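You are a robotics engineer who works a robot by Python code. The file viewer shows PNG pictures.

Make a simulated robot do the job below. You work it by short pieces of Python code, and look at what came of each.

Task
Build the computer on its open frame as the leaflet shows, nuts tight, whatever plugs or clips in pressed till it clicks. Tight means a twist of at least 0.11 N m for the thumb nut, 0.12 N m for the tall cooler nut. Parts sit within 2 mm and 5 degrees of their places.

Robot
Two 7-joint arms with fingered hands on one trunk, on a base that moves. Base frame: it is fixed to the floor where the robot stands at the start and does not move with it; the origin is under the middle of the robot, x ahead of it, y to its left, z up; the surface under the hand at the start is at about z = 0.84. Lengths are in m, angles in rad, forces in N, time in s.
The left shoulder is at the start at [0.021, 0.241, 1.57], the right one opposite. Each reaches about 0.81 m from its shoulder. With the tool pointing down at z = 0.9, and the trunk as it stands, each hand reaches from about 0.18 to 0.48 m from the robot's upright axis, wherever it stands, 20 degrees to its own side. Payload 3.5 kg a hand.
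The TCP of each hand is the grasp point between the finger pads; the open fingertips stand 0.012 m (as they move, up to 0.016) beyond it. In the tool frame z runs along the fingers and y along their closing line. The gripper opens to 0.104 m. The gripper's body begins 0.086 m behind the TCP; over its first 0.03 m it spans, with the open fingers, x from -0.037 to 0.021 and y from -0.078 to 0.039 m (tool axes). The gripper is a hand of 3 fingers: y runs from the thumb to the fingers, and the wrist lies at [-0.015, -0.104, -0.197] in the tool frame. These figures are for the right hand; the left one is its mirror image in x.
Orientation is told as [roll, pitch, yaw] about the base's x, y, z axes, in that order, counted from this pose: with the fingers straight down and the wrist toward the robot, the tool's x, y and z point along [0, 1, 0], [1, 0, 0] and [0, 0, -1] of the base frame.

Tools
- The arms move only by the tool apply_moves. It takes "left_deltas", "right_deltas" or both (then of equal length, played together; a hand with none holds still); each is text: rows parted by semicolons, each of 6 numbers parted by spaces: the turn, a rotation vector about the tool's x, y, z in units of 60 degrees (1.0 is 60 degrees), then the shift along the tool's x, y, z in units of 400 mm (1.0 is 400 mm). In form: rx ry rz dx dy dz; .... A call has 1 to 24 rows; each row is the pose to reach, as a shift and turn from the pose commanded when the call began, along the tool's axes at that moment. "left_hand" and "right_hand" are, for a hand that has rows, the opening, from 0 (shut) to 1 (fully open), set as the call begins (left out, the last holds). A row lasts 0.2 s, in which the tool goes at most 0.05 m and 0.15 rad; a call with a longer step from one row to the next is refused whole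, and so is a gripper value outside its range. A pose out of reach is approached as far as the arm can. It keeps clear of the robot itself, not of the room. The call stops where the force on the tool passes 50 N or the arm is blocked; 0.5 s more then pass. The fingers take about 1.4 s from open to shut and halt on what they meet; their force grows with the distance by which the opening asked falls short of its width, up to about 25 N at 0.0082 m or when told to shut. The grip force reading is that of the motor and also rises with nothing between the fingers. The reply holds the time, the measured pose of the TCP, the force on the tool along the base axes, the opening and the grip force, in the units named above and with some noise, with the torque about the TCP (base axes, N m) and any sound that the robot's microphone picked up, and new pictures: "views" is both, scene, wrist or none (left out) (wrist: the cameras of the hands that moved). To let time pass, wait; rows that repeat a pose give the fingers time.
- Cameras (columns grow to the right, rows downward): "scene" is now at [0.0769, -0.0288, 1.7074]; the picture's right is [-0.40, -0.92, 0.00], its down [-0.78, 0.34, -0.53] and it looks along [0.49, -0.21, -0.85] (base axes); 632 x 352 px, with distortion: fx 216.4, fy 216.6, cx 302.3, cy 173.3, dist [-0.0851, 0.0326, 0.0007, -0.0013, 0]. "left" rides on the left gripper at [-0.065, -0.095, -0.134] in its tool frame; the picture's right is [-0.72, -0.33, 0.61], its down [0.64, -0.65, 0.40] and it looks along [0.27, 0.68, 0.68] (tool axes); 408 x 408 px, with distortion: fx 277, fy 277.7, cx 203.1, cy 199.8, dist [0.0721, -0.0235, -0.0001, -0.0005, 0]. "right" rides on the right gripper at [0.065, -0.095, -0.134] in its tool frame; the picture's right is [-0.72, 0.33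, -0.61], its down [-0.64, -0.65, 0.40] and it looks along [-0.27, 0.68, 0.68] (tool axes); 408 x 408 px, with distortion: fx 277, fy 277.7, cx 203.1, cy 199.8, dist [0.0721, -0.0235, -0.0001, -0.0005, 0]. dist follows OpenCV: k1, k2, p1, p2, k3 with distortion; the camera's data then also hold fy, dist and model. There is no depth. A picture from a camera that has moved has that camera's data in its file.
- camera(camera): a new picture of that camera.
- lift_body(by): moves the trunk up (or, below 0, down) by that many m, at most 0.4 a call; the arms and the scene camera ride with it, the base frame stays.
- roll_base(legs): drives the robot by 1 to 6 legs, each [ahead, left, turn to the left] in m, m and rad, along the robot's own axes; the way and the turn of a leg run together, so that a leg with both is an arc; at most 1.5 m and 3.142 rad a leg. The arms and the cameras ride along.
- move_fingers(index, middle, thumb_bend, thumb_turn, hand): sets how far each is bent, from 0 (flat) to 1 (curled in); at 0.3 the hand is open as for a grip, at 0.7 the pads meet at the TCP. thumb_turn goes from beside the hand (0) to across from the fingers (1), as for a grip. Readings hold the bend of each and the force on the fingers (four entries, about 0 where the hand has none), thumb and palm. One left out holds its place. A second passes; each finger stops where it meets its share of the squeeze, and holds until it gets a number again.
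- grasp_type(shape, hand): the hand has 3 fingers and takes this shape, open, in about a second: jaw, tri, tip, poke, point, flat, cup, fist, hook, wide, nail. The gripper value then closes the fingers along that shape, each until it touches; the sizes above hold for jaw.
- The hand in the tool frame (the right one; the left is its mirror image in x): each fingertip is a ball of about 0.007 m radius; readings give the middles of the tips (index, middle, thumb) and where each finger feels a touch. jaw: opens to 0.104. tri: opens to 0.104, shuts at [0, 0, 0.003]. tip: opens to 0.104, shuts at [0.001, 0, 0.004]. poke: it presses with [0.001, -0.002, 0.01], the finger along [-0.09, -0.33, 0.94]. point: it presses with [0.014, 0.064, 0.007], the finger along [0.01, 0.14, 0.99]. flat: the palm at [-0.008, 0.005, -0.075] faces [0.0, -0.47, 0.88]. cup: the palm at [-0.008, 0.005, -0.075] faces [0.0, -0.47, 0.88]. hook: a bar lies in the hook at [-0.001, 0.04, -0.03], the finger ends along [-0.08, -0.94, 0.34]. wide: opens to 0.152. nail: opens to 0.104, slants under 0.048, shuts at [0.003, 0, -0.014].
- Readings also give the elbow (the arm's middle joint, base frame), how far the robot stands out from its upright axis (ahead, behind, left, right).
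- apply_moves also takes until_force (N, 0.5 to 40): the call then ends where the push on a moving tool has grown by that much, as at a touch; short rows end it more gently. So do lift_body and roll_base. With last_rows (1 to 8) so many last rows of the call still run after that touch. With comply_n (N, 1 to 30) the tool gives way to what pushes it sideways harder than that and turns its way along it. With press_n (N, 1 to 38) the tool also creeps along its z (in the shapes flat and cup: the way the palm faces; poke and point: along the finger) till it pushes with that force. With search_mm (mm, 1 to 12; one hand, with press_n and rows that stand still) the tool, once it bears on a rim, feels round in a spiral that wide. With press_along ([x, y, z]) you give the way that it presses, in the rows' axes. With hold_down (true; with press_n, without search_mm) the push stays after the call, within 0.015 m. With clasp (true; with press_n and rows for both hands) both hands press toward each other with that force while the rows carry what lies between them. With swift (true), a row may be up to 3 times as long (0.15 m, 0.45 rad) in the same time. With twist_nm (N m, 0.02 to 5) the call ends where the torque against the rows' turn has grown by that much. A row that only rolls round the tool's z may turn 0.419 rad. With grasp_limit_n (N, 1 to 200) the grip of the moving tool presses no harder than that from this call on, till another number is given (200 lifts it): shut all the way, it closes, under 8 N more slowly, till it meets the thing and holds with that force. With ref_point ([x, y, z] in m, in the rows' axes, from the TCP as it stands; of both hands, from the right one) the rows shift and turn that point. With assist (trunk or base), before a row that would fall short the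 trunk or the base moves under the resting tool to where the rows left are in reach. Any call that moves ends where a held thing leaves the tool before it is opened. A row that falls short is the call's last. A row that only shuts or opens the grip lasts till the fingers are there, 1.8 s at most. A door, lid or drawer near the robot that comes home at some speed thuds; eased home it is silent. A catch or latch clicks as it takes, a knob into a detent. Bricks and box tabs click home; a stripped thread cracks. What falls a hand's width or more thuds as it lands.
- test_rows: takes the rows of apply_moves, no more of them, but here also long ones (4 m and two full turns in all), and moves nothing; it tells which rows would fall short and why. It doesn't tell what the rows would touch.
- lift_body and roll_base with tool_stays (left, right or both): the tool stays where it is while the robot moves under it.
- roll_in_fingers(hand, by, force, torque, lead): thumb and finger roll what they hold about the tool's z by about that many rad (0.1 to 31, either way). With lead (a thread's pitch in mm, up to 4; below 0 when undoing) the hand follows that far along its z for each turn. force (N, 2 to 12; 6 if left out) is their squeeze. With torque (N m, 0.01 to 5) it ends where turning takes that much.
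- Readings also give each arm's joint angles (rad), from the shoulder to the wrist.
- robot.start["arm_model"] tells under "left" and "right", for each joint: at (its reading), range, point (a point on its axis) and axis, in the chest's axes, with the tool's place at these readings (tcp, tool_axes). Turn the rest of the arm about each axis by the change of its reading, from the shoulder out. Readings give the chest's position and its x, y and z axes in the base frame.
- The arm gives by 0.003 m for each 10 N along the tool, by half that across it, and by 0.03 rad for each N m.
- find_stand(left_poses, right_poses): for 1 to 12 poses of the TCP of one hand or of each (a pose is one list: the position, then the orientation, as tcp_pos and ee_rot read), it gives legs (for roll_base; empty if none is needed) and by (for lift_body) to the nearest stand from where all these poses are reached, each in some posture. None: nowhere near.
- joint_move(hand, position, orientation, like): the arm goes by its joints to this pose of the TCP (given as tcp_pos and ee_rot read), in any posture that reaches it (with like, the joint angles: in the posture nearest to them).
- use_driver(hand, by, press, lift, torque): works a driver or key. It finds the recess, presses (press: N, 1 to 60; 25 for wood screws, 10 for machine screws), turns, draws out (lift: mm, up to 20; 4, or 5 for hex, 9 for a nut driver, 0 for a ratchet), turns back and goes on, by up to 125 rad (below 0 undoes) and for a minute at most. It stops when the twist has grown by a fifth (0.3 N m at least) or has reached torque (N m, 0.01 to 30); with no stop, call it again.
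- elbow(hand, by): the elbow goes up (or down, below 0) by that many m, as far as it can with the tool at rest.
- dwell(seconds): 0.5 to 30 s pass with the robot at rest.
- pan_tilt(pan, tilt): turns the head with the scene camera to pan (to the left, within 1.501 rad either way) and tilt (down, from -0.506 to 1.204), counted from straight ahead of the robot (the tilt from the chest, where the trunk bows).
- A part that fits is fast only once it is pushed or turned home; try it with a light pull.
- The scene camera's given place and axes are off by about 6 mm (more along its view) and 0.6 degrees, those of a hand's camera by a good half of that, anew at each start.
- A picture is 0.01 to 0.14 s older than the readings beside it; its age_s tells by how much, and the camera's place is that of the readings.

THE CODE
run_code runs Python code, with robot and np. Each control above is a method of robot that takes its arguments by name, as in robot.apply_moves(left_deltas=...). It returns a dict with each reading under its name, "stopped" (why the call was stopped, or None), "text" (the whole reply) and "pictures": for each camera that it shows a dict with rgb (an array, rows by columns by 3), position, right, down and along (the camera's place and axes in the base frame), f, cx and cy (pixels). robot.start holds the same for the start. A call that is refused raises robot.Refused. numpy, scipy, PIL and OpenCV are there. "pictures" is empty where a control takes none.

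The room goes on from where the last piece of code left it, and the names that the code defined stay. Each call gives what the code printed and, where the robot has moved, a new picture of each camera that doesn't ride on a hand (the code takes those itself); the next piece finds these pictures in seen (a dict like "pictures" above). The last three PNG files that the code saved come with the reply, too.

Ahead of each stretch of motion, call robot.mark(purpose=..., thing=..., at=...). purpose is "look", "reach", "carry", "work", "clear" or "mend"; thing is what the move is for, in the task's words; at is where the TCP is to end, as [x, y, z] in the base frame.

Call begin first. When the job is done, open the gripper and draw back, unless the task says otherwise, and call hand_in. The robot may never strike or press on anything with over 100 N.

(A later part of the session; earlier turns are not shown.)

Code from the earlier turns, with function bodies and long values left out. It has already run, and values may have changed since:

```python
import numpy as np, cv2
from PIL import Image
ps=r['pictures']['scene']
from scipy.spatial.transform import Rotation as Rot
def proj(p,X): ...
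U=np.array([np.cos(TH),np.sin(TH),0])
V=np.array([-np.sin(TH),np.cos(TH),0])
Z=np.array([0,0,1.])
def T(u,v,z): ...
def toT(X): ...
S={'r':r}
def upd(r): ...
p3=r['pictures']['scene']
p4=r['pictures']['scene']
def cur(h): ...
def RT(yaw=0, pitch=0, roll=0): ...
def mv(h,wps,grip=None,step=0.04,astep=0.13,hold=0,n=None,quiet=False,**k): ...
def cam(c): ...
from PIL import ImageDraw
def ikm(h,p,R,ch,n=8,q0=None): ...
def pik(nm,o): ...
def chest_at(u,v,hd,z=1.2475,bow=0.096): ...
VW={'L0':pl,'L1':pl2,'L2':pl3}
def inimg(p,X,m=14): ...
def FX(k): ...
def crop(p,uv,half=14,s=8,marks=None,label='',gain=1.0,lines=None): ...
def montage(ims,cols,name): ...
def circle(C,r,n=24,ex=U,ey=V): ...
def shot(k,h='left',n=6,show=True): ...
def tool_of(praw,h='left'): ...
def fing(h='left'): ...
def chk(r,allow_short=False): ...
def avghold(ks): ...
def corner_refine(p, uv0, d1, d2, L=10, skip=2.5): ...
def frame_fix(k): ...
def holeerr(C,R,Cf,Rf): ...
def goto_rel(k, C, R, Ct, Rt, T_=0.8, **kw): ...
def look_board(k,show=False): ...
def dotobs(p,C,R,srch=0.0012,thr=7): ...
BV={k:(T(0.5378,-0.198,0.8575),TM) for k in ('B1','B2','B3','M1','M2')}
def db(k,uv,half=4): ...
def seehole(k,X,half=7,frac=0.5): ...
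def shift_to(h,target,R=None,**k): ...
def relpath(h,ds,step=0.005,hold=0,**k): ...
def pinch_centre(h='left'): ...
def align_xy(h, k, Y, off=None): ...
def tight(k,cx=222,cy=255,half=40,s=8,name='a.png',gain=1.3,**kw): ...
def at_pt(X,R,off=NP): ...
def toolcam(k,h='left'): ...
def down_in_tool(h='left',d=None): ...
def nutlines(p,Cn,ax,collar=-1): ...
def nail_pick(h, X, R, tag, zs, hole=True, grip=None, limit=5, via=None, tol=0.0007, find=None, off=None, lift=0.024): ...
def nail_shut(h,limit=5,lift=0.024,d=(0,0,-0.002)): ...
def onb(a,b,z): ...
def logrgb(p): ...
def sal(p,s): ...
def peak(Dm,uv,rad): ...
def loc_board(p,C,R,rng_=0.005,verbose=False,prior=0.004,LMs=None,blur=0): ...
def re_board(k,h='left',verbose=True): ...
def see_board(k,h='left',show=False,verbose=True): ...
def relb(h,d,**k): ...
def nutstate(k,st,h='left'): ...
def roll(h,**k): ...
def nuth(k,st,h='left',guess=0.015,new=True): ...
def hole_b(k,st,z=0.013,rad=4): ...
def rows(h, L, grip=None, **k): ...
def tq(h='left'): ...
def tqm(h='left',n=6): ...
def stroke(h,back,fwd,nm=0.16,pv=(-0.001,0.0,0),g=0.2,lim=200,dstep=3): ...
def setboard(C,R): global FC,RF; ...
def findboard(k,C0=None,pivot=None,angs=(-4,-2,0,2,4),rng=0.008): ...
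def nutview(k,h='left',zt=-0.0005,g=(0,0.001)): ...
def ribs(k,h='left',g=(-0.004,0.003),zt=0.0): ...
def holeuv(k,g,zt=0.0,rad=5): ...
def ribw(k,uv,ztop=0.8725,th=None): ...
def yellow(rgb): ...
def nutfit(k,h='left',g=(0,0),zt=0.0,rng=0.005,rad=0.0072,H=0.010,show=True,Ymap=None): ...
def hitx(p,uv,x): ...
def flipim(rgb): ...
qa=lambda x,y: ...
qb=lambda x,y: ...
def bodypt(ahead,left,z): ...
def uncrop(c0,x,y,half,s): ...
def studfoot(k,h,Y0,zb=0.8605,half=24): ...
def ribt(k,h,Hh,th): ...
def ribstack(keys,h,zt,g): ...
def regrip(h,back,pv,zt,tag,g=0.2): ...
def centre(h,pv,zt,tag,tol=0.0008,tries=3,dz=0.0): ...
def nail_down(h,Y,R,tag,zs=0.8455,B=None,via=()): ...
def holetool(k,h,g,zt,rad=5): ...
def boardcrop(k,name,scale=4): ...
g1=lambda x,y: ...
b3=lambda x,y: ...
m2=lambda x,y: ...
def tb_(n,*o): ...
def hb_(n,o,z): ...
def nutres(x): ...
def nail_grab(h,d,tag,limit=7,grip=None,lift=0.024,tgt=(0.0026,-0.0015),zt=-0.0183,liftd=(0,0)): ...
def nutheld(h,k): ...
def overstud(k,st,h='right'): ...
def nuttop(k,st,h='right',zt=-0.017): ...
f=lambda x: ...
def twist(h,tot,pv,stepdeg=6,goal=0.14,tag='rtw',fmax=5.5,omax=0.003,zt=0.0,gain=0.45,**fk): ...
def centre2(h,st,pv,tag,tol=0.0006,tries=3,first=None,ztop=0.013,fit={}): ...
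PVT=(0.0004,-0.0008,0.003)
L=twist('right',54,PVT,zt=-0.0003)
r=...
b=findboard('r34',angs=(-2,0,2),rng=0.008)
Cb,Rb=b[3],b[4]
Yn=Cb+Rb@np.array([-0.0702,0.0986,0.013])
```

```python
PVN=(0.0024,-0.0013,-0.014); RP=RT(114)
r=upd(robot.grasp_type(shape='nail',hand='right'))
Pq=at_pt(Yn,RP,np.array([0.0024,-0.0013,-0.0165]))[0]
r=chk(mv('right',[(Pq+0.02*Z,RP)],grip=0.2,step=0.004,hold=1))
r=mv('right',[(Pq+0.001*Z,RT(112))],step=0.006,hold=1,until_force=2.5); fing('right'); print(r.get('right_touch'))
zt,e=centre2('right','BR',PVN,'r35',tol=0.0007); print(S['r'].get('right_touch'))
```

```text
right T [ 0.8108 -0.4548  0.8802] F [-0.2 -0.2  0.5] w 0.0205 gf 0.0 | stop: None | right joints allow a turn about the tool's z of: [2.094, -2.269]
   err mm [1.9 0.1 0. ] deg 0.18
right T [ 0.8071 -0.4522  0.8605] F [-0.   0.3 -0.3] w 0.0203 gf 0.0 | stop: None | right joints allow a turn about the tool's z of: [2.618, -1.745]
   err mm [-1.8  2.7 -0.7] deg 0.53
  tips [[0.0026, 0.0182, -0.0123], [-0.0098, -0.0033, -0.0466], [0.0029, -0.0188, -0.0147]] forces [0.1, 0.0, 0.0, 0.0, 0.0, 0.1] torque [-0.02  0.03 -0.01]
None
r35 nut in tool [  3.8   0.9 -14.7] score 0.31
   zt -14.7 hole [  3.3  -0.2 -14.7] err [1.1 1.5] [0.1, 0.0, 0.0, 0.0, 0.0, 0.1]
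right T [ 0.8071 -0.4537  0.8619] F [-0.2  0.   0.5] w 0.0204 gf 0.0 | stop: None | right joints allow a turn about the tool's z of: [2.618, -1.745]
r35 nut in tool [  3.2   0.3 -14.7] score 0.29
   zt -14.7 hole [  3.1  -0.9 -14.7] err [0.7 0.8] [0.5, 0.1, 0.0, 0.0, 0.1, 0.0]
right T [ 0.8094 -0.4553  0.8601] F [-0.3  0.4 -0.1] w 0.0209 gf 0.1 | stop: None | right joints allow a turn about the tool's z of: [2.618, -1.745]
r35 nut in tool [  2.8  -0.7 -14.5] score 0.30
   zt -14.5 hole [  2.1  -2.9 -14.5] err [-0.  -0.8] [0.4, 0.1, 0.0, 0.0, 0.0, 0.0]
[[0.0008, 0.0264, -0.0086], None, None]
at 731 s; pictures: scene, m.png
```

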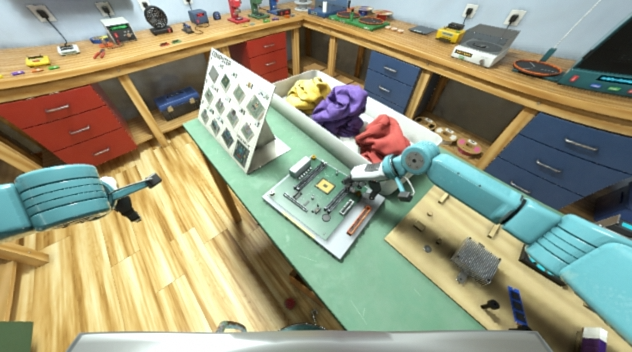

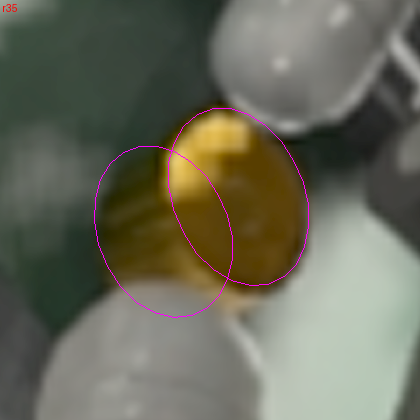

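```python
r=rows('right',[(0,0,0,0,-0.0005,0.0008),(0,0,0,0,-0.0008,0.0018),(0,0,0.5,0,-0.0008,0.0028),(0,0,1,0,-0.0008,0.0028)],grip=0.17,ref_point=list(PVN)); fing('right'); print(r.get('right_touch'))
def centre2(h,st,pv,tag,tol=0.0007,tries=3,first=None,ztop=0.013,axis=None,fit={}):
    for i in range(tries+1):
        if i>0 or first is not None:
            d=first if i==0 else (0.7*e[0],0.5*e[1],0)
            r=rows(h,[(0,0,0.5,*d),(0,0,1,*d)],ref_point=list(pv))
        shot(tag,h,n=8,show=False); pb,tb,Rtb,o=re_board(tag,h,verbose=False); zt=tb[2]-ztop
        Hh,I=nutfit(tag,h,g=pv[:2],zt=zt,rng=0.006,**fit); Hb=Rtb.T@(np.array([*axis[:2],ztop])-tb) if axis is not None and len(o)>8 else Hh
        e=(0.5*Hh+0.5*Hb)[:2]-np.array(pv[:2])
        print('   zt %.1f by board'%(zt*1e3),(Hb*1e3).round(1),len(o),'err',(e*1e3).round(1),S['r'][h+'_finger forces'])
        if abs(e[0])<tol and abs(e[1])<0.002: break
    return zt,e
zt,e=centre2('right','BR',PVN,'r36',axis=(-0.0702,0.0986)); print(S['r'].get('right_touch'))
```

```text
right T [ 0.809  -0.4548  0.8596] F [-0.5  2.5  4.7] w 0.0165 gf 0.1 | stop: None | right joints allow a turn about the tool's z of: [2.618, -1.745]
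  tips [[0.0031, 0.015, -0.0134], [-0.0098, -0.0033, -0.0466], [0.003, -0.0168, -0.015]] forces [4.7, 0.0, 0.0, 0.0, 0.0, 0.0] torque [-0.15 -0.03  0.06]
[[0.0012, 0.0274, -0.0094], None, None]
r36 nut in tool [  3.4  -0.1 -15.4] score 0.29
   zt -15.4 by board [  3.   -0.9 -15.5] 18 err [0.8 0.8] [4.7, 0.0, 0.0, 0.0, 0.0, 0.0]
right T [ 0.8101 -0.454   0.8605] F [0.8 2.4 3.6] w 0.0186 gf 0.0 | stop: None | right joints allow a turn about the tool's z of: [2.618, -1.745]
r36 nut in tool [  2.2  -0.7 -15.1] score 0.26
   zt -15.1 by board [  2.   -1.6 -15.1] 18 err [-0.3  0.2] [4.7, 0.0, 0.0, 0.1, 0.1, 0.0]
[[0.002, 0.0275, -0.0087], None, None]
at 733 s; pictures: scene, m.png
```

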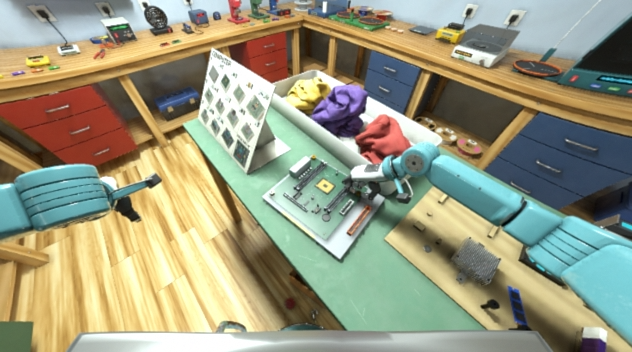

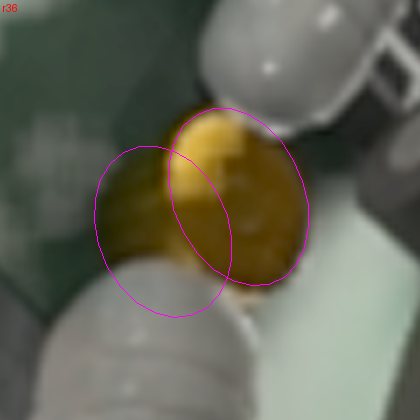

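```python
r=rows('right',[(0,0,0,0,0,0)]*4,grip=0.0,grasp_limit_n=5); fing('right'); print(r.get('right_touch'))
zt,e=centre2('right','BR',PVN,'r37',axis=(-0.0702,0.0986),tries=0)
```

```text
right T [ 0.8081 -0.4551  0.8604] F [-0.1 -0.7  3.8] w 0.0093 gf 4.9 | stop: None | right joints allow a turn about the tool's z of: [2.618, -1.745]
  tips [[0.0041, 0.0107, -0.0127], [-0.0091, -0.0045, -0.0544], [0.0025, -0.0135, -0.0146]] forces [8.1, 0.0, 0.0, 0.0, 4.9, 0.1] torque [-0.08 -0.07 -0.01]
[[0.0022, 0.0064, -0.0106], None, [0.0031, -0.0093, -0.0155]]
r37 nut in tool [  3.   -2.5 -14.7] score 0.23
   zt -14.7 by board [  2.5  -2.4 -14.7] 17 err [ 0.3 -1.2] [8.1, 0.0, 0.0, 0.0, 4.9, 0.1]
at 734 s; pictures: scene, m.png
```

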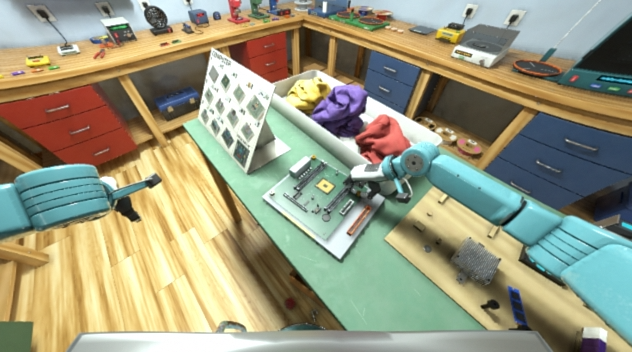

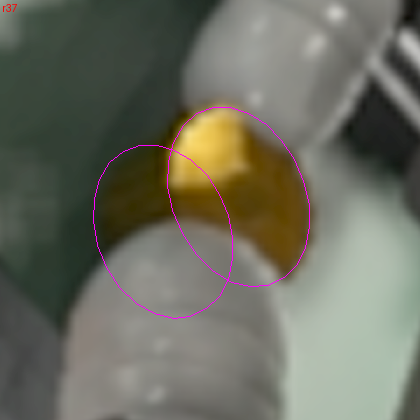

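```python
_tool_of=tool_of
LEV={'right':None,'left':None}
def tool_of(praw,h='left'):
    p,R=_tool_of(praw,h)
    if LEV[h] is None: return p,R
    Tl,pv=LEV[h]; Rv=R@Tl.T; return p+R@pv-Rv@pv,Rv
_rows=rows
def rows(h,L,grip=None,**k):
    if LEV[h] is not None:
        Tl=LEV[h][0]; L=[tuple(Tl.T@np.array(r_[:3],float))+tuple(Tl.T@np.array(r_[3:],float)) for r_ in L]
    return _rows(h,L,grip,**k)
def twist(h,tot,pv,stepdeg=6,goal=0.14,tag='rtw',fmax=5.5,omax=0.003,zt=0.0,gain=0.0,limit=None,**fk):
    done=0; L=[]
    shot(tag+'0',h,n=4,show=False); Hh,I=nutfit(tag+'0',h,g=pv[:2],zt=zt,show=False,rng=0.004,**fk); off=pv[0]-Hh[0]
    import io,contextlib
    while done<tot-1e-6:
        dx=-gain*off*(abs(off)>0.0007); kw={'grasp_limit_n':limit,'grip':0.0} if (limit and done==0) else {}
        with contextlib.redirect_stdout(io.StringIO()):
            r=rows(h,[(0,0,stepdeg/2,dx,0,0),(0,0,stepdeg,dx,0,0)],ref_point=list(pv),**kw); done+=stepdeg
            k=tag+str(len(L)+1); shot(k,h,n=4,show=False); Hh,I=nutfit(k,h,g=pv[:2],zt=zt,show=False,rng=0.004,**fk)
        Rv=cur(h)[1]@(LEV[h][0].T if LEV[h] else np.eye(3)); t=Rv.T@np.array(r[h+'_ft_torque']); F=Rv.T@np.array(r[h+'_wrist_force']); pl_=(LEV[h][0] if LEV[h] else np.eye(3))@np.array(pv)
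        tn=t[2]-(pl_[0]*F[1]-pl_[1]*F[0]); L.append(-tn); tp=np.array(r[h+'_fingertips']); off=(pv[0]+(tp[0,0]+tp[2,0])/2)/2-Hh[0]
        print('   deg',done,'tq %.3f'%tn,t.round(2),'F',F.round(1),r[h+'_finger forces'],(tp[0]*1e3).round(1),(tp[2]*1e3).round(1),'nut',(Hh[:2]*1e3).round(1),'off %.1f'%(off*1e3),[l for l in r['text'].split('\n') if 'sound' in l or 'heard' in l])
        if r['stopped'] or (len(L)>1 and np.mean(L[-2:])>goal) or L[-1]>0.2 or abs(F[0])>fmax or abs(off)>omax: break
    return L
r=rows('right',[(0,0,0,0,0,0),(-3.5,0,0,0,0,0),(-7,0,-1,0,0,0),(-7,0,0,0,0,0)],grip=0.19,ref_point=list(PVN)); fing('right'); print(r.get('right_touch'))
LEV['right']=(Rot.from_rotvec([np.radians(-7),0,0]).as_matrix(),np.array(PVN))
print(toT(tool_of(cam('right'),'right')[1][:,2]))
zt,e=centre2('right','BR',PVN,'r38',axis=(-0.0702,0.0986)); print(S['r'].get('right_touch'))
```

```text
right T [ 0.8088 -0.456   0.8583] F [ 0.1  0.1 -0.5] w 0.0199 gf 0.0 | stop: None | right joints allow a turn about the tool's z of: [2.618, -2.443]
  tips [[0.0022, 0.0176, -0.0138], [-0.009, -0.0042, -0.0514], [0.0026, -0.0189, -0.0147]] forces [0.1, 0.0, 0.0, 0.1, 0.1, 0.0] torque [ 0.03 -0.01  0.04]
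None
[ 0.0009 -0.0027 -1.    ]
r38 nut in tool [  3.2  -1.1 -17.8] score 0.29
   zt -17.8 by board [  2.5  -1.6 -17.8] 18 err [ 0.5 -0. ] [0.1, 0.0, 0.0, 0.1, 0.1, 0.0]
None
at 737 s; pictures: scene, m.png
```

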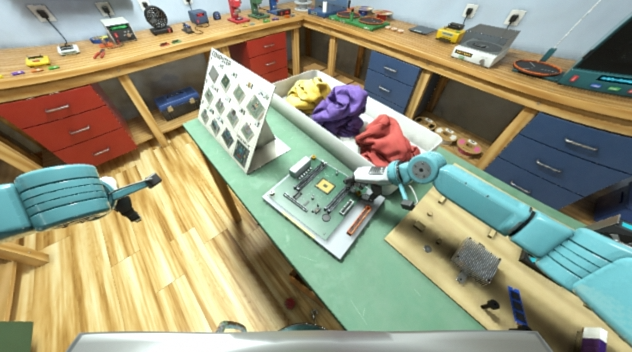

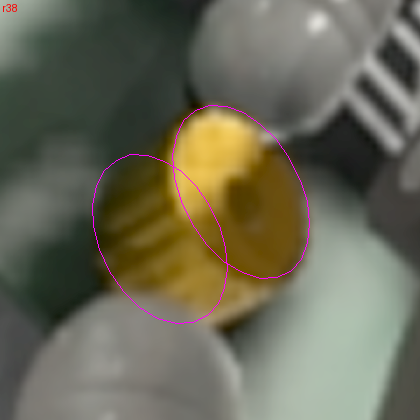

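```python
robot.mark(purpose='work',thing='thumb nut',at=[float(v_) for v_ in cur('right')[0]])
r=rows('right',[(0,0,0,0,0,0)]*3,grip=0.0,grasp_limit_n=14); fing('right'); print(r.get('right_touch'))
L=twist('right',18,PVN,zt=-0.0178)
tp=np.array(S['r']['right_fingertips'])
if len(L)==3 and tp[0,1]-tp[2,1]>0.02:
    L=twist('right',48,PVN,zt=-0.0178,limit=21)
    ribstack(['rtw%d'%i for i in range(len(L)+1)],'right',-0.0178,(0.002,-0.002))
```

```text
right T [ 0.8092 -0.4563  0.8587] F [ 0.9 -1.7 -0.7] w 0.0092 gf 6.6 | stop: None | right joints allow a turn about the tool's z of: [2.618, -2.443]
  tips [[0.0026, 0.0112, -0.0136], [-0.0075, -0.0042, -0.0563], [0.0018, -0.0146, -0.0149]] forces [6.6, 0.1, 0.0, 0.1, 4.6, 0.0] torque [ 0.03  0.04 -0.04]
[[0.0025, 0.0057, -0.0118], None, [0.0032, -0.0083, -0.0149]]
rtw0 nut in tool [  3.4  -2.9 -17.8] score 0.24
   deg 6 tq -0.047 [-0.   -0.02 -0.04] F [0.3 2.6 0.1] [12.2, 0.1, 0.1, 0.1, 10.1, 0.0] [  4.3  11.2 -12.6] [  2.6 -12.9 -15.5] nut [ 3.4 -2.5] off -0.5 []
   deg 12 tq -0.023 [-0.02 -0.03 -0.01] F [ 3.9  0.6 -0.6] [12.4, 0.0, 0.0, 0.0, 11.1, 0.0] [  3.2  11.5 -14.2] [  1.6 -12.6 -16.7] nut [ 2.  -3.1] off 0.4 []
   deg 18 tq -0.053 [ 0.01 -0.07 -0.03] F [4.1 4.5 1.1] [13.5, 0.0, 0.1, 0.0, 9.4, 0.0] [  3.2  11.5 -14.2] [  1.6 -12.6 -16.7] nut [ 1.4 -2.9] off 1.0 []
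rtw0 nut in tool [  1.4  -2.9 -17.8] score 0.23
   deg 6 tq -0.078 [-0.03 -0.04 -0.06] F [3.4 3.4 0.2] [18.0, 0.1, 0.1, 0.0, 15.1, 0.0] [  3.7   9.8 -14.7] [  2.7 -13.3 -15.8] nut [ 2.  -3.1] off 0.8 []
   deg 12 tq -0.100 [ 0.05 -0.07 -0.08] F [ 3.8  3.3 -0.1] [17.2, 0.1, 0.0, 0.0, 15.3, 0.0] [  3.7   9.8 -14.7] [  2.7 -13.3 -15.8] nut [ 2.2 -3.3] off 0.6 []
   deg 18 tq -0.101 [-0.   -0.07 -0.08] F [4.3 3.2 0.5] [17.3, 0.0, 0.0, 0.0, 16.0, 0.1] [  4.7  10.3 -14.3] [  2.7 -13.3 -15.8] nut [ 2.4 -3.3] off 0.6 []
   deg 24 tq -0.109 [ 0.   -0.03 -0.09] F [3.3 3.9 0.1] [17.9, 0.1, 0.0, 0.1, 16.0, 0.0] [  4.7  10.3 -14.3] [  1.8 -13.1 -15.9] nut [ 2.2 -3.1] off 0.6 []
   deg 30 tq -0.073 [ 0.04 -0.06 -0.05] F [4.5 3.6 1. ] [18.3, 0.0, 0.1, 0.1, 15.9, 0.1] [  4.7  10.3 -14.3] [  1.8 -13.1 -15.9] nut [ 2.  -2.9] off 0.8 []
   deg 36 tq -0.217 [-0.06 -0.08 -0.19] F [ 5.9  4.  -0.1] [23.9, 0.0, 0.0, 0.0, 17.1, 0.0] [  3.4  11.  -13.3] [  1.9 -12.6 -14.9] nut [ 1.8 -2.9] off 0.7 []
rtw0 nut in tool [  1.4  -3.  -17.8] score 0.23
rtw1 nut in tool [  2.   -3.2 -17.8] score 0.23
rtw2 nut in tool [  2.4  -3.4 -17.8] score 0.23
rtw3 nut in tool [  2.4  -3.2 -17.8] score 0.22
rtw4 nut in tool [  2.2  -3.2 -17.8] score 0.22
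rtw5 nut in tool [  2.   -3.  -17.8] score 0.22
rtw6 nut in tool [  1.8  -3.  -17.8] score 0.21
at 745 s; pictures: scene, m.png
```

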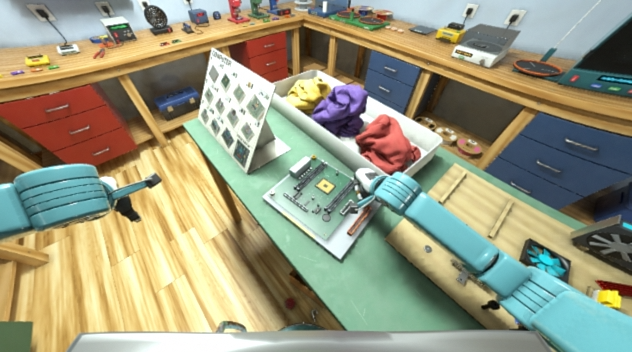

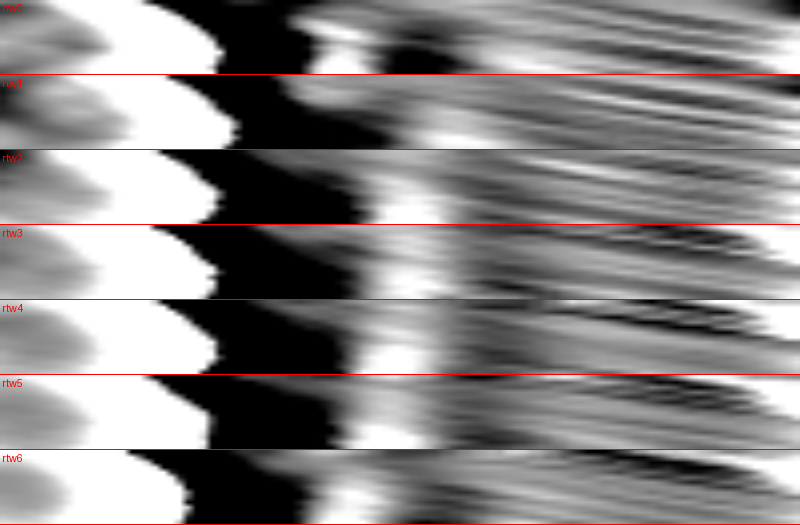

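```python
print(S['r'].get('right_touch'),S['r']['right_finger forces'])
shot('r39','right'); pb,tb,Rtb,o=re_board('r39','right')
p_,R_=_tool_of(VW['r39'],'right'); Cb,Rb=BV['r39']
for n,X_ in (('latch corner',[-0.094,0.073,0.0155]),('latch back',[-0.104,0.073,0.0155]),('slot edge',[-0.085,0.072,0.007])):
    print(n,(R_.T@(Cb+Rb@np.array(X_)-p_)*1e3).round(1))
```

```text
[[0.0008, 0.0058, -0.0102], None, [0.0019, -0.0078, -0.0127]] [23.9, 0.0, 0.0, 0.0, 17.1, 0.0]
board: shift [ 1.7 -1.6  1. ] turn [ 0.23  1.27 -0.25] n 17/20 rms 0.39
latch corner [  2.4  34.  -15.6]
latch back [ -4.8  40.9 -14.9]
slot edge [ 9.4 27.5 -7.7]
at 745 s; pictures: l.png
```

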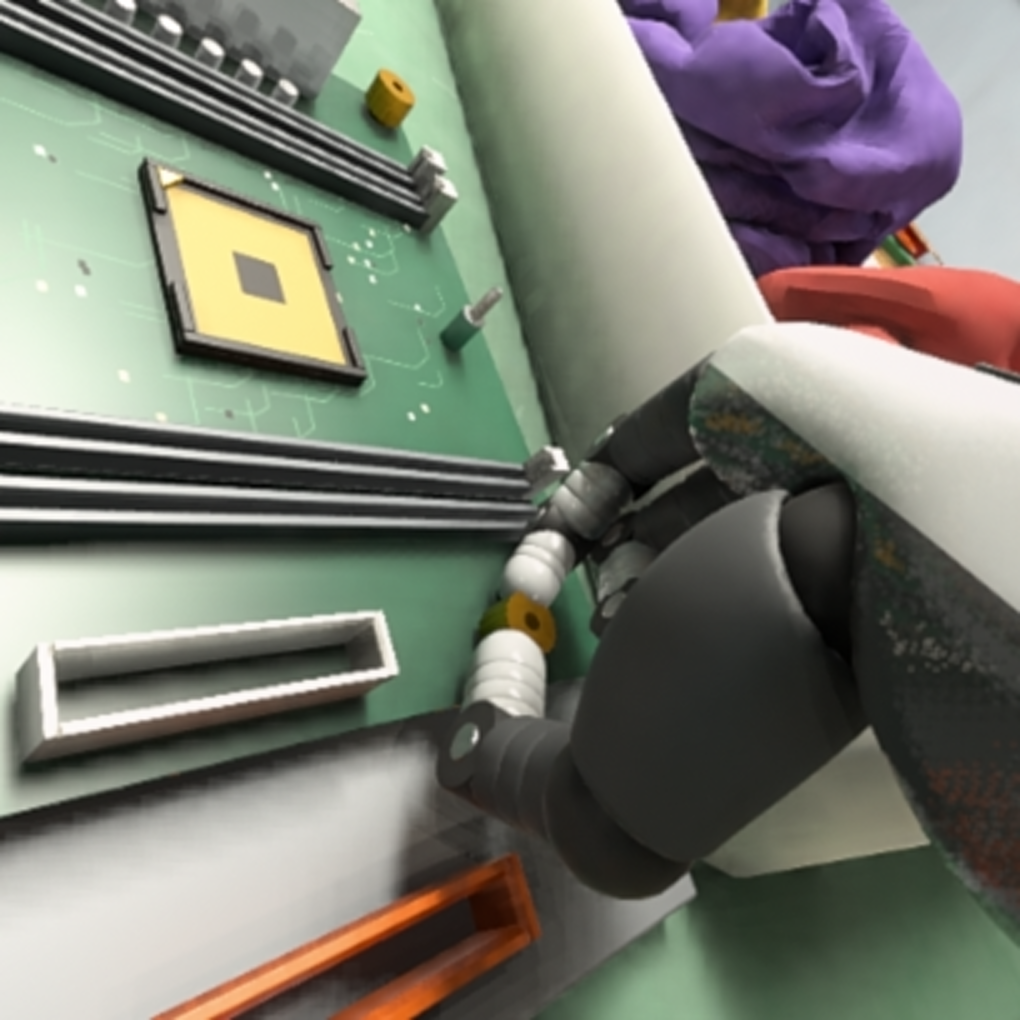

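```python
t=tqm('right',3)
if -t[2]>0.125:
    robot.mark(purpose='clear',thing='thumb nut',at=[float(v_) for v_ in cur('right')[0]+0.05*Z])
    r=rows('right',[(0,0,-1,0,0,0),(0,0,-2,0,0,-0.001),(0,0,-3,0,0,-0.006),(0,0,-4,0,0,-0.025)],grip=0.22,ref_point=list(PVN)); fing('right')
    LEV['right']=None
    shot('r40','right'); pb,tb,Rtb,o=re_board('r40','right'); setboard(*BV['r40'])
```

```text
torque tool [-0.091 -0.048 -0.161] sd [0.02  0.024 0.016] F tool [5.9 4.2 0.5] t 746.3
right T [ 0.8068 -0.4543  0.8806] F [ 0.9 -1.1 -0.3] w 0.0238 gf 0.0 | stop: None | right joints allow a turn about the tool's z of: [1.745, -3.665]
  tips [[0.0029, 0.019, -0.0143], [-0.0074, -0.0039, -0.0486], [0.0013, -0.0206, -0.0156]] forces [0.0, 0.1, 0.1, 0.2, 0.0, 0.0] torque [0.01 0.   0.  ]
board: shift [ 0.4 -1.   2.7] turn [ 0.49  1.18 -0.05] n 19/22 rms 0.40
board now [ 0.8941 -0.5407  0.8614] yaw 8.40
at 748 s; pictures: scene, l.png
```

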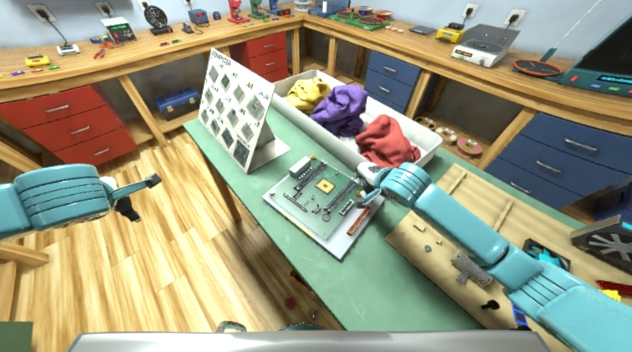

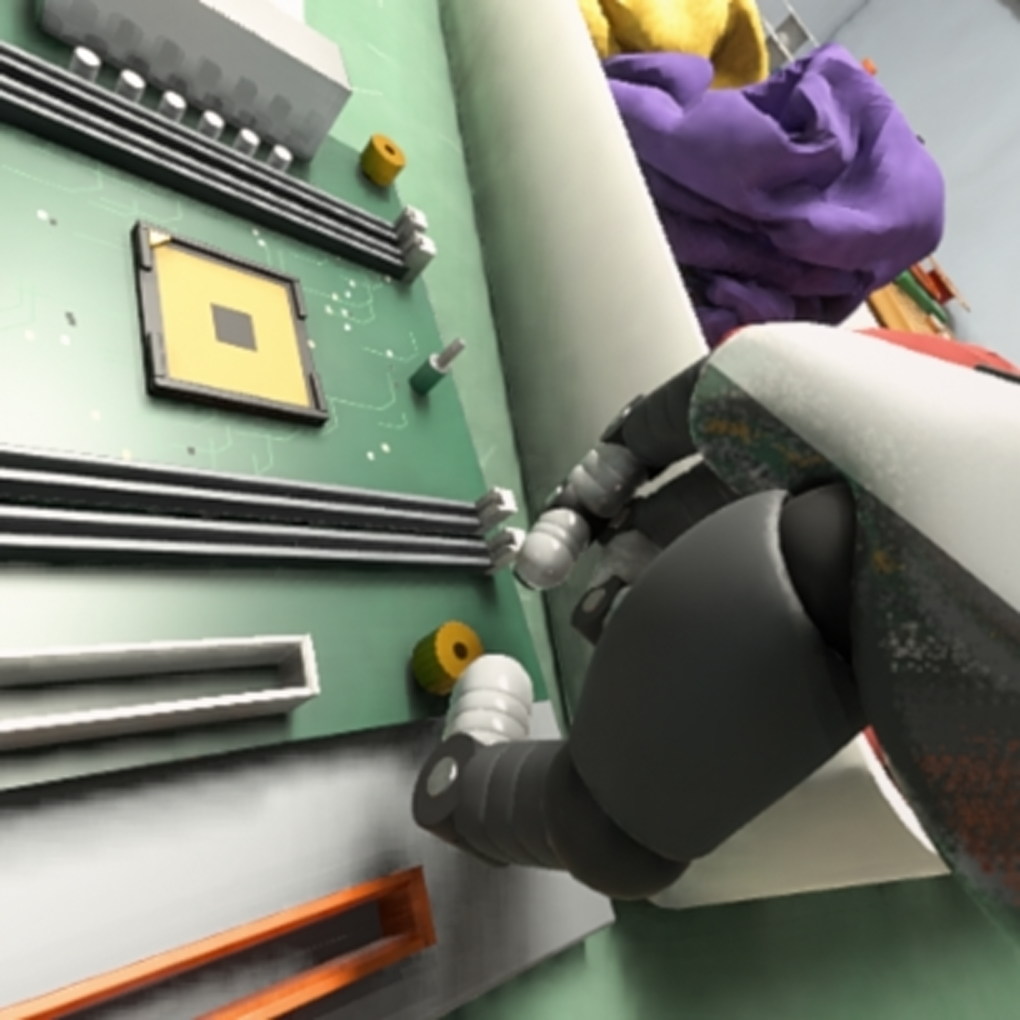

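```python
P_=[T(1.26,v_,0) for v_ in (-0.1,0.1,0.25)]+[T(1.1,0.1,0)]
L_=[(k,[np.round(proj(FX(k),P)).tolist() for P in P_]) for k in VW if all((P-FX(k)['position'])@FX(k)['along']>0.1 for P in P_) and sum(bool(inimg(FX(k),P,3)) for P in P_)>=1 and not k.startswith('s')]
print(L_)
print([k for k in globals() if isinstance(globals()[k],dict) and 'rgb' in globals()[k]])
cl=shot('Lp','left')
```

```text
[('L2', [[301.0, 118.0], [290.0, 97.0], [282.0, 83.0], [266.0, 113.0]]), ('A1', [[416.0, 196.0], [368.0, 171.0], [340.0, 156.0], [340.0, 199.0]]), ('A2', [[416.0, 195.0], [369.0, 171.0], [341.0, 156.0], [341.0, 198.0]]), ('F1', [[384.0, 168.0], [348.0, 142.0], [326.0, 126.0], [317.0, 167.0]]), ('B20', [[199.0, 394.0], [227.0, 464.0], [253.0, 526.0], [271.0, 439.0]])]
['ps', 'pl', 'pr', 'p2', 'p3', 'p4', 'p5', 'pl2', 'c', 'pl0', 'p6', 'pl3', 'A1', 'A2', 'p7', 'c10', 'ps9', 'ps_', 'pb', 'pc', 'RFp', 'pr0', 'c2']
at 748 s; pictures: l.png
```

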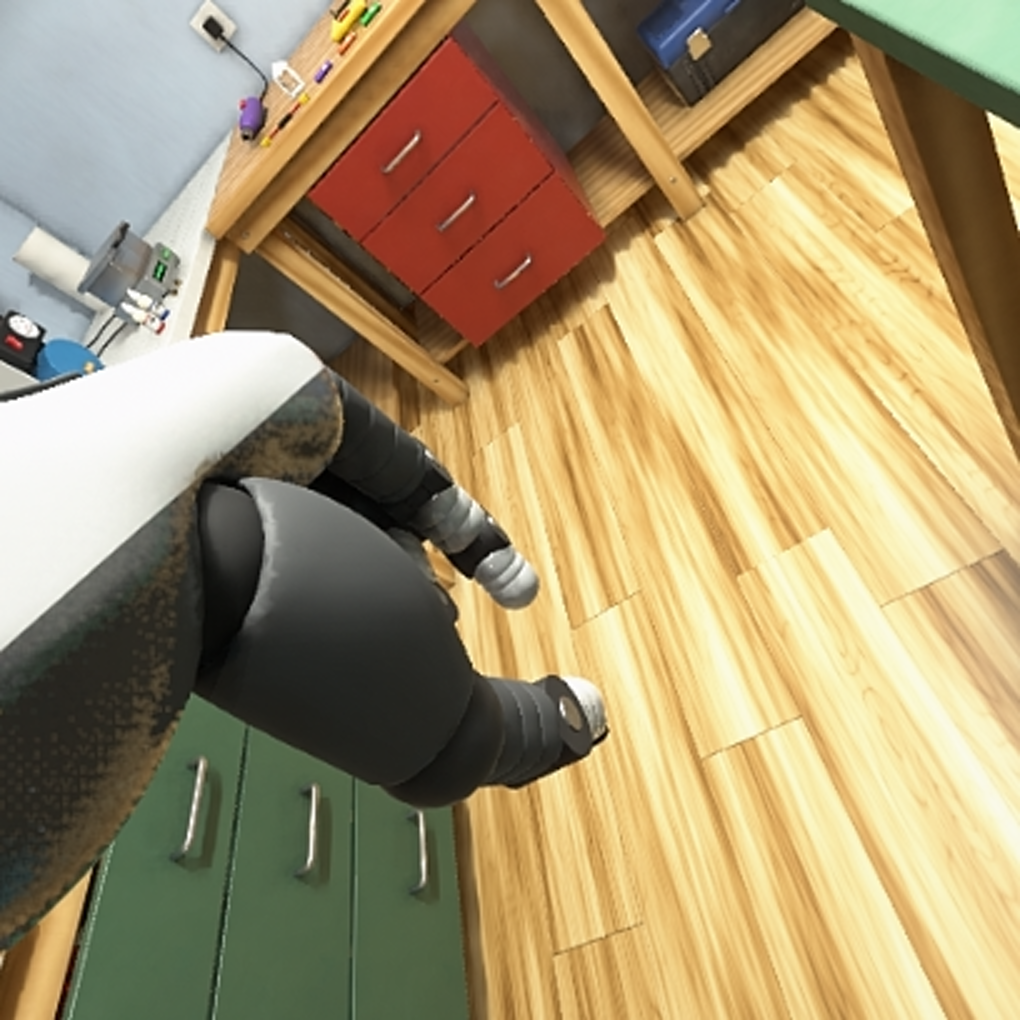

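```python
c=FX('F1'); crop(c,np.array([330,150]),78,6,gain=1.2,lines=[proj(c,circle(T(1.258,v_,0),0.24,40,U,V)) for v_ in (-0.18,0.05)]).save('a.png')
for vb,hd in ((-0.05,30),(-0.05,45),(0.03,30),(0.03,45),(0.03,55)):
    ch=chest_at(1.258,vb,hd); print('--- v',vb,'heading',hd)
    Rn=RT(-5)@Rot.from_rotvec([0,np.radians(33),0]).as_matrix()
    for nm,P,R in (('nut3',T(0.5134,0.18,0.842),Rn),('nut3 y20',T(0.5134,0.18,0.842),RT(20)@Rot.from_rotvec([0,np.radians(33),0]).as_matrix()),('FR y100',onb(.098,.098,0),RT(100)),('FR y40',onb(.098,.098,0),RT(40))):
        pik(nm,ikm('right',P,R,ch,q0=[-0.36,0.57,1.14,1.49,0.78,-1.13,-0.2]))
```

```text
--- v -0.05 heading 30
nut3 err 0.000 marg 0.87 j3 [ 0.41  0.8   0.09  0.9   1.29 -0.77  0.01] elb [0.9  0.27 1.06]
nut3 y20 err 0.032 marg 0.30 j3 [ 0.85  0.71  0.56  0.33  0.91 -1.23 -0.78] elb [0.84 0.23 1.1 ]
FR y100 err 0.000 marg 0.24 j1 [ 0.95 -0.17 -1.23  1.16  0.78 -0.99 -0.07] elb [ 0.93 -0.05  1.06]
FR y40 err 0.000 marg 0.02 j1 [ 0.74 -0.39 -1.15  1.15 -0.11 -1.41  1.04] elb [ 1.01 -0.07  1.04]
--- v -0.05 heading 45
nut3 err 0.000 marg 1.02 j3 [-0.13  0.81  0.67  1.05  1.37 -0.81 -0.03] elb [0.9  0.26 1.05]
nut3 y20 err 0.015 marg 0.31 j3 [ 0.43  0.95  0.74  0.34  1.25 -1.26 -0.83] elb [0.82 0.21 1.1 ]
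FR y100 err 0.000 marg 0.55 j1 [ 0.84  0.15 -1.09  1.51  0.65 -1.1   0.12] elb [ 0.88 -0.06  1.03]
FR y40 err 0.000 marg 0.21 j1 [ 0.58 -0.19 -0.91  1.46 -0.28 -1.56  0.99] elb [ 1.   -0.08  1.  ]
--- v 0.03 heading 30
nut3 err 0.000 marg 1.03 j3 [ 0.43  0.67  0.06  1.06  1.   -0.77  0.28] elb [0.9  0.32 1.03]
nut3 y20 err 0.004 marg 0.20 j3 [ 0.98  0.61  0.5   0.24  0.84 -1.09 -0.75] elb [0.82 0.27 1.11]
FR y100 err 0.099 marg 0.00 j1 [ 1.12 -0.4  -1.27  0.53  1.04 -0.8  -0.3 ] elb [ 0.96 -0.03  1.12]
FR y40 err 0.163 marg 0.00 j1 [ 1.01 -0.4  -1.34  0.77  0.18 -1.27  1.2 ] elb [ 0.97 -0.02  1.09]
--- v 0.03 heading 45
nut3 err 0.000 marg 1.08 j0 [-0.07  0.74  0.54  1.25  1.11 -0.77  0.28] elb [0.9  0.32 1.03]
nut3 y20 err 0.000 marg 0.68 j3 [ 0.56  1.27 -1.11  0.72 -0.16  0.72  2.26] elb [0.81 0.32 1.15]
FR y100 err 0.000 marg 0.30 j1 [ 1.   -0.11 -1.1   1.02  0.75 -0.95 -0.02] elb [ 0.92 -0.05  1.07]
FR y40 err 0.000 marg 0.04 j1 [ 0.89 -0.36 -1.02  0.93 -0.09 -1.36  1.15] elb [ 1.   -0.08  1.06]
--- v 0.03 heading 55
nut3 err 0.000 marg 0.97 j0 [-0.19  0.58  0.99  1.28  1.06 -0.93  0.1 ] elb [0.91 0.27 1.01]
nut3 y20 err 0.000 marg 0.73 j3 [-0.25  1.38 -0.54  0.76  0.22  0.76  2.05] elb [0.79 0.29 1.17]
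FR y100 err 0.000 marg 0.53 j1 [ 0.9   0.13 -1.    1.3   0.65 -1.05  0.12] elb [ 0.89 -0.06  1.05]
FR y40 err 0.000 marg 0.21 j1 [ 0.75 -0.19 -0.84  1.22 -0.22 -1.5   1.1 ] elb [ 0.98 -0.08  1.02]
at 748 s; pictures: a.png
```

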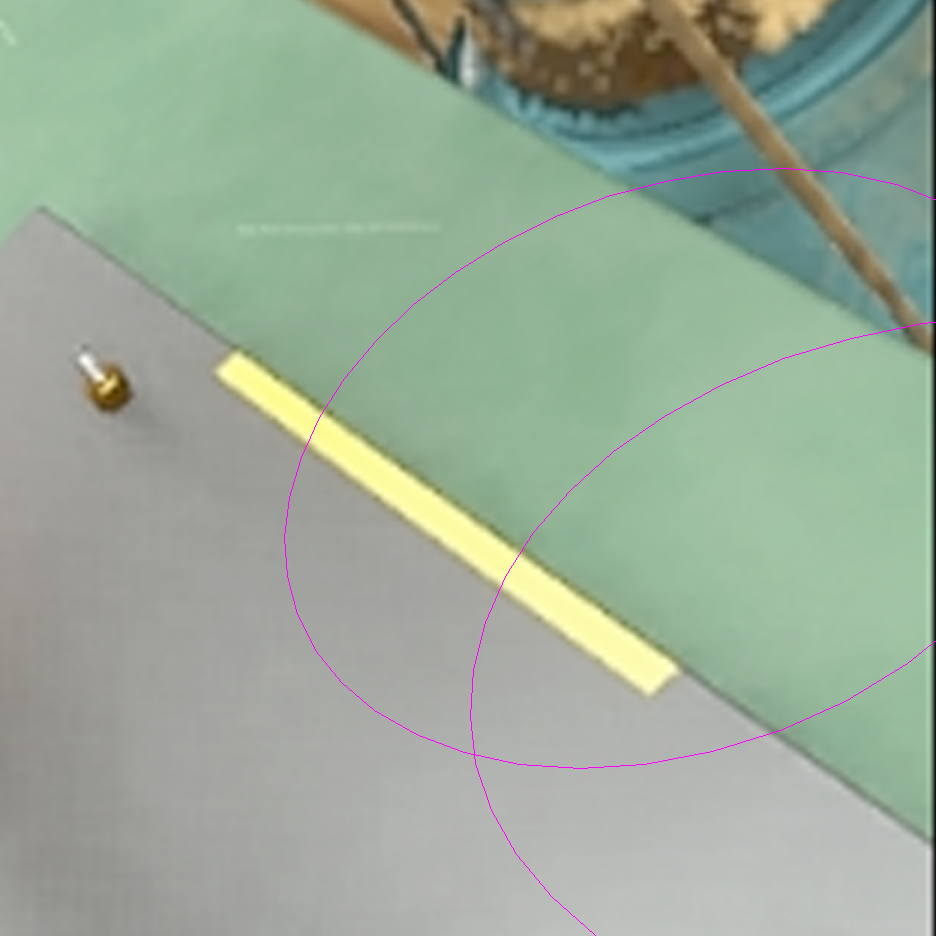

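```python
ims=[]
def foot(c,name,s=2):
    I=Image.fromarray(cv2.resize(c['rgb'],None,fx=s,fy=s,interpolation=cv2.INTER_CUBIC)); d=ImageDraw.Draw(I)
    for v_,col in ((-0.18,(255,0,255)),(0.0,(255,0,0))):
        P=circle(T(1.258,v_,0),0.24,40,U,V)
        if ((P-c['position'])@c['along']>0.1).all(): d.line([tuple(x*s) for x in proj(c,P)],fill=col)
    d.text((3,3),name,fill=(255,0,0)); return I
for n in ('ps','p2','p3','p4','p5','p6','p7','ps9','ps_'):
    c=globals()[n]; print(n,c['rgb'].shape,toT(c['position']),toT(c['along']).round(2))
montage([foot(FX(k),k) for k in ('F1','A1')],2,'a.png')
```

```text
ps (352, 632, 3) [ 0.0821 -0.0015  1.7074] [ 0.53 -0.04 -0.85]
p2 (352, 632, 3) [ 0.0508 -0.0783  1.7374] [ 0.35 -0.71 -0.6 ]
p3 (352, 632, 3) [ 0.4271 -1.6679  1.7238] [ 0.31  0.62 -0.72]
p4 (352, 632, 3) [ 1.4798 -0.9888  1.7198] [-0.66  0.01 -0.75]
p5 (352, 632, 3) [ 1.4034 -0.8465  1.6074] [-0.66  0.   -0.75]
p6 (352, 632, 3) [ 1.4035 -0.847   1.6077] [-0.66  0.   -0.75]
p7 (352, 632, 3) [ 1.1329 -0.1253  1.396 ] [-0.6   0.27 -0.75]
ps9 (352, 632, 3) [ 1.1276 -0.138   1.3959] [-0.63  0.21 -0.75]
ps_ (352, 632, 3) [ 1.1223 -0.174   1.396 ] [-0.66  0.03 -0.75]
at 748 s; pictures: a.png
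```

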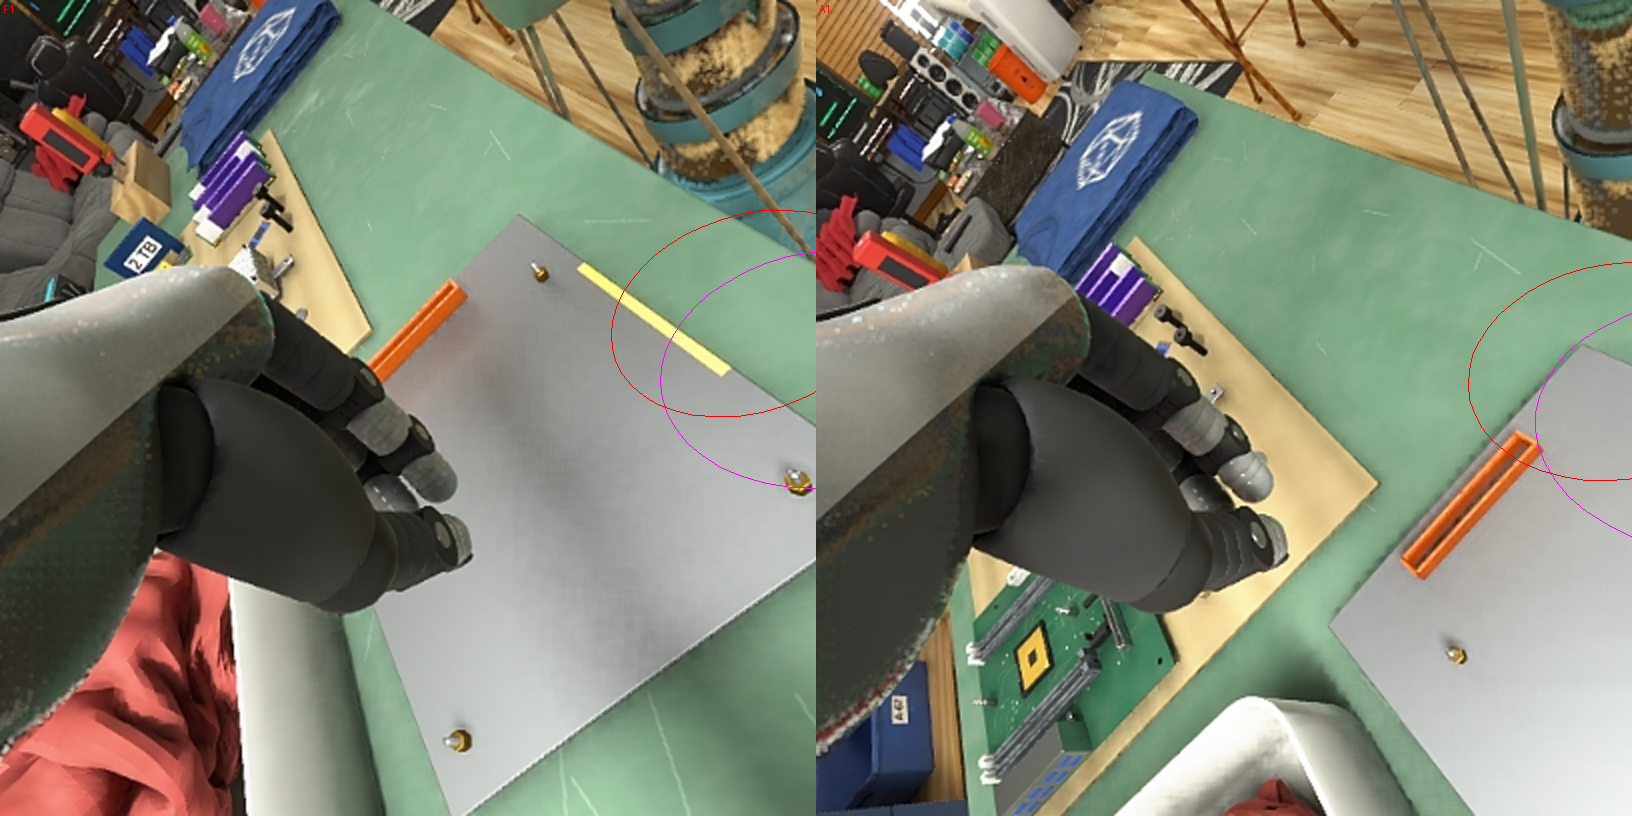

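```python
foot(p3,'p3',2.5).save('a.png'); foot(p4,'p4',2.5).save('b.png'); foot(ps,'ps',2.5).save('c.png')
```

```text
at 748 s; pictures: a.png, b.png, c.png
```

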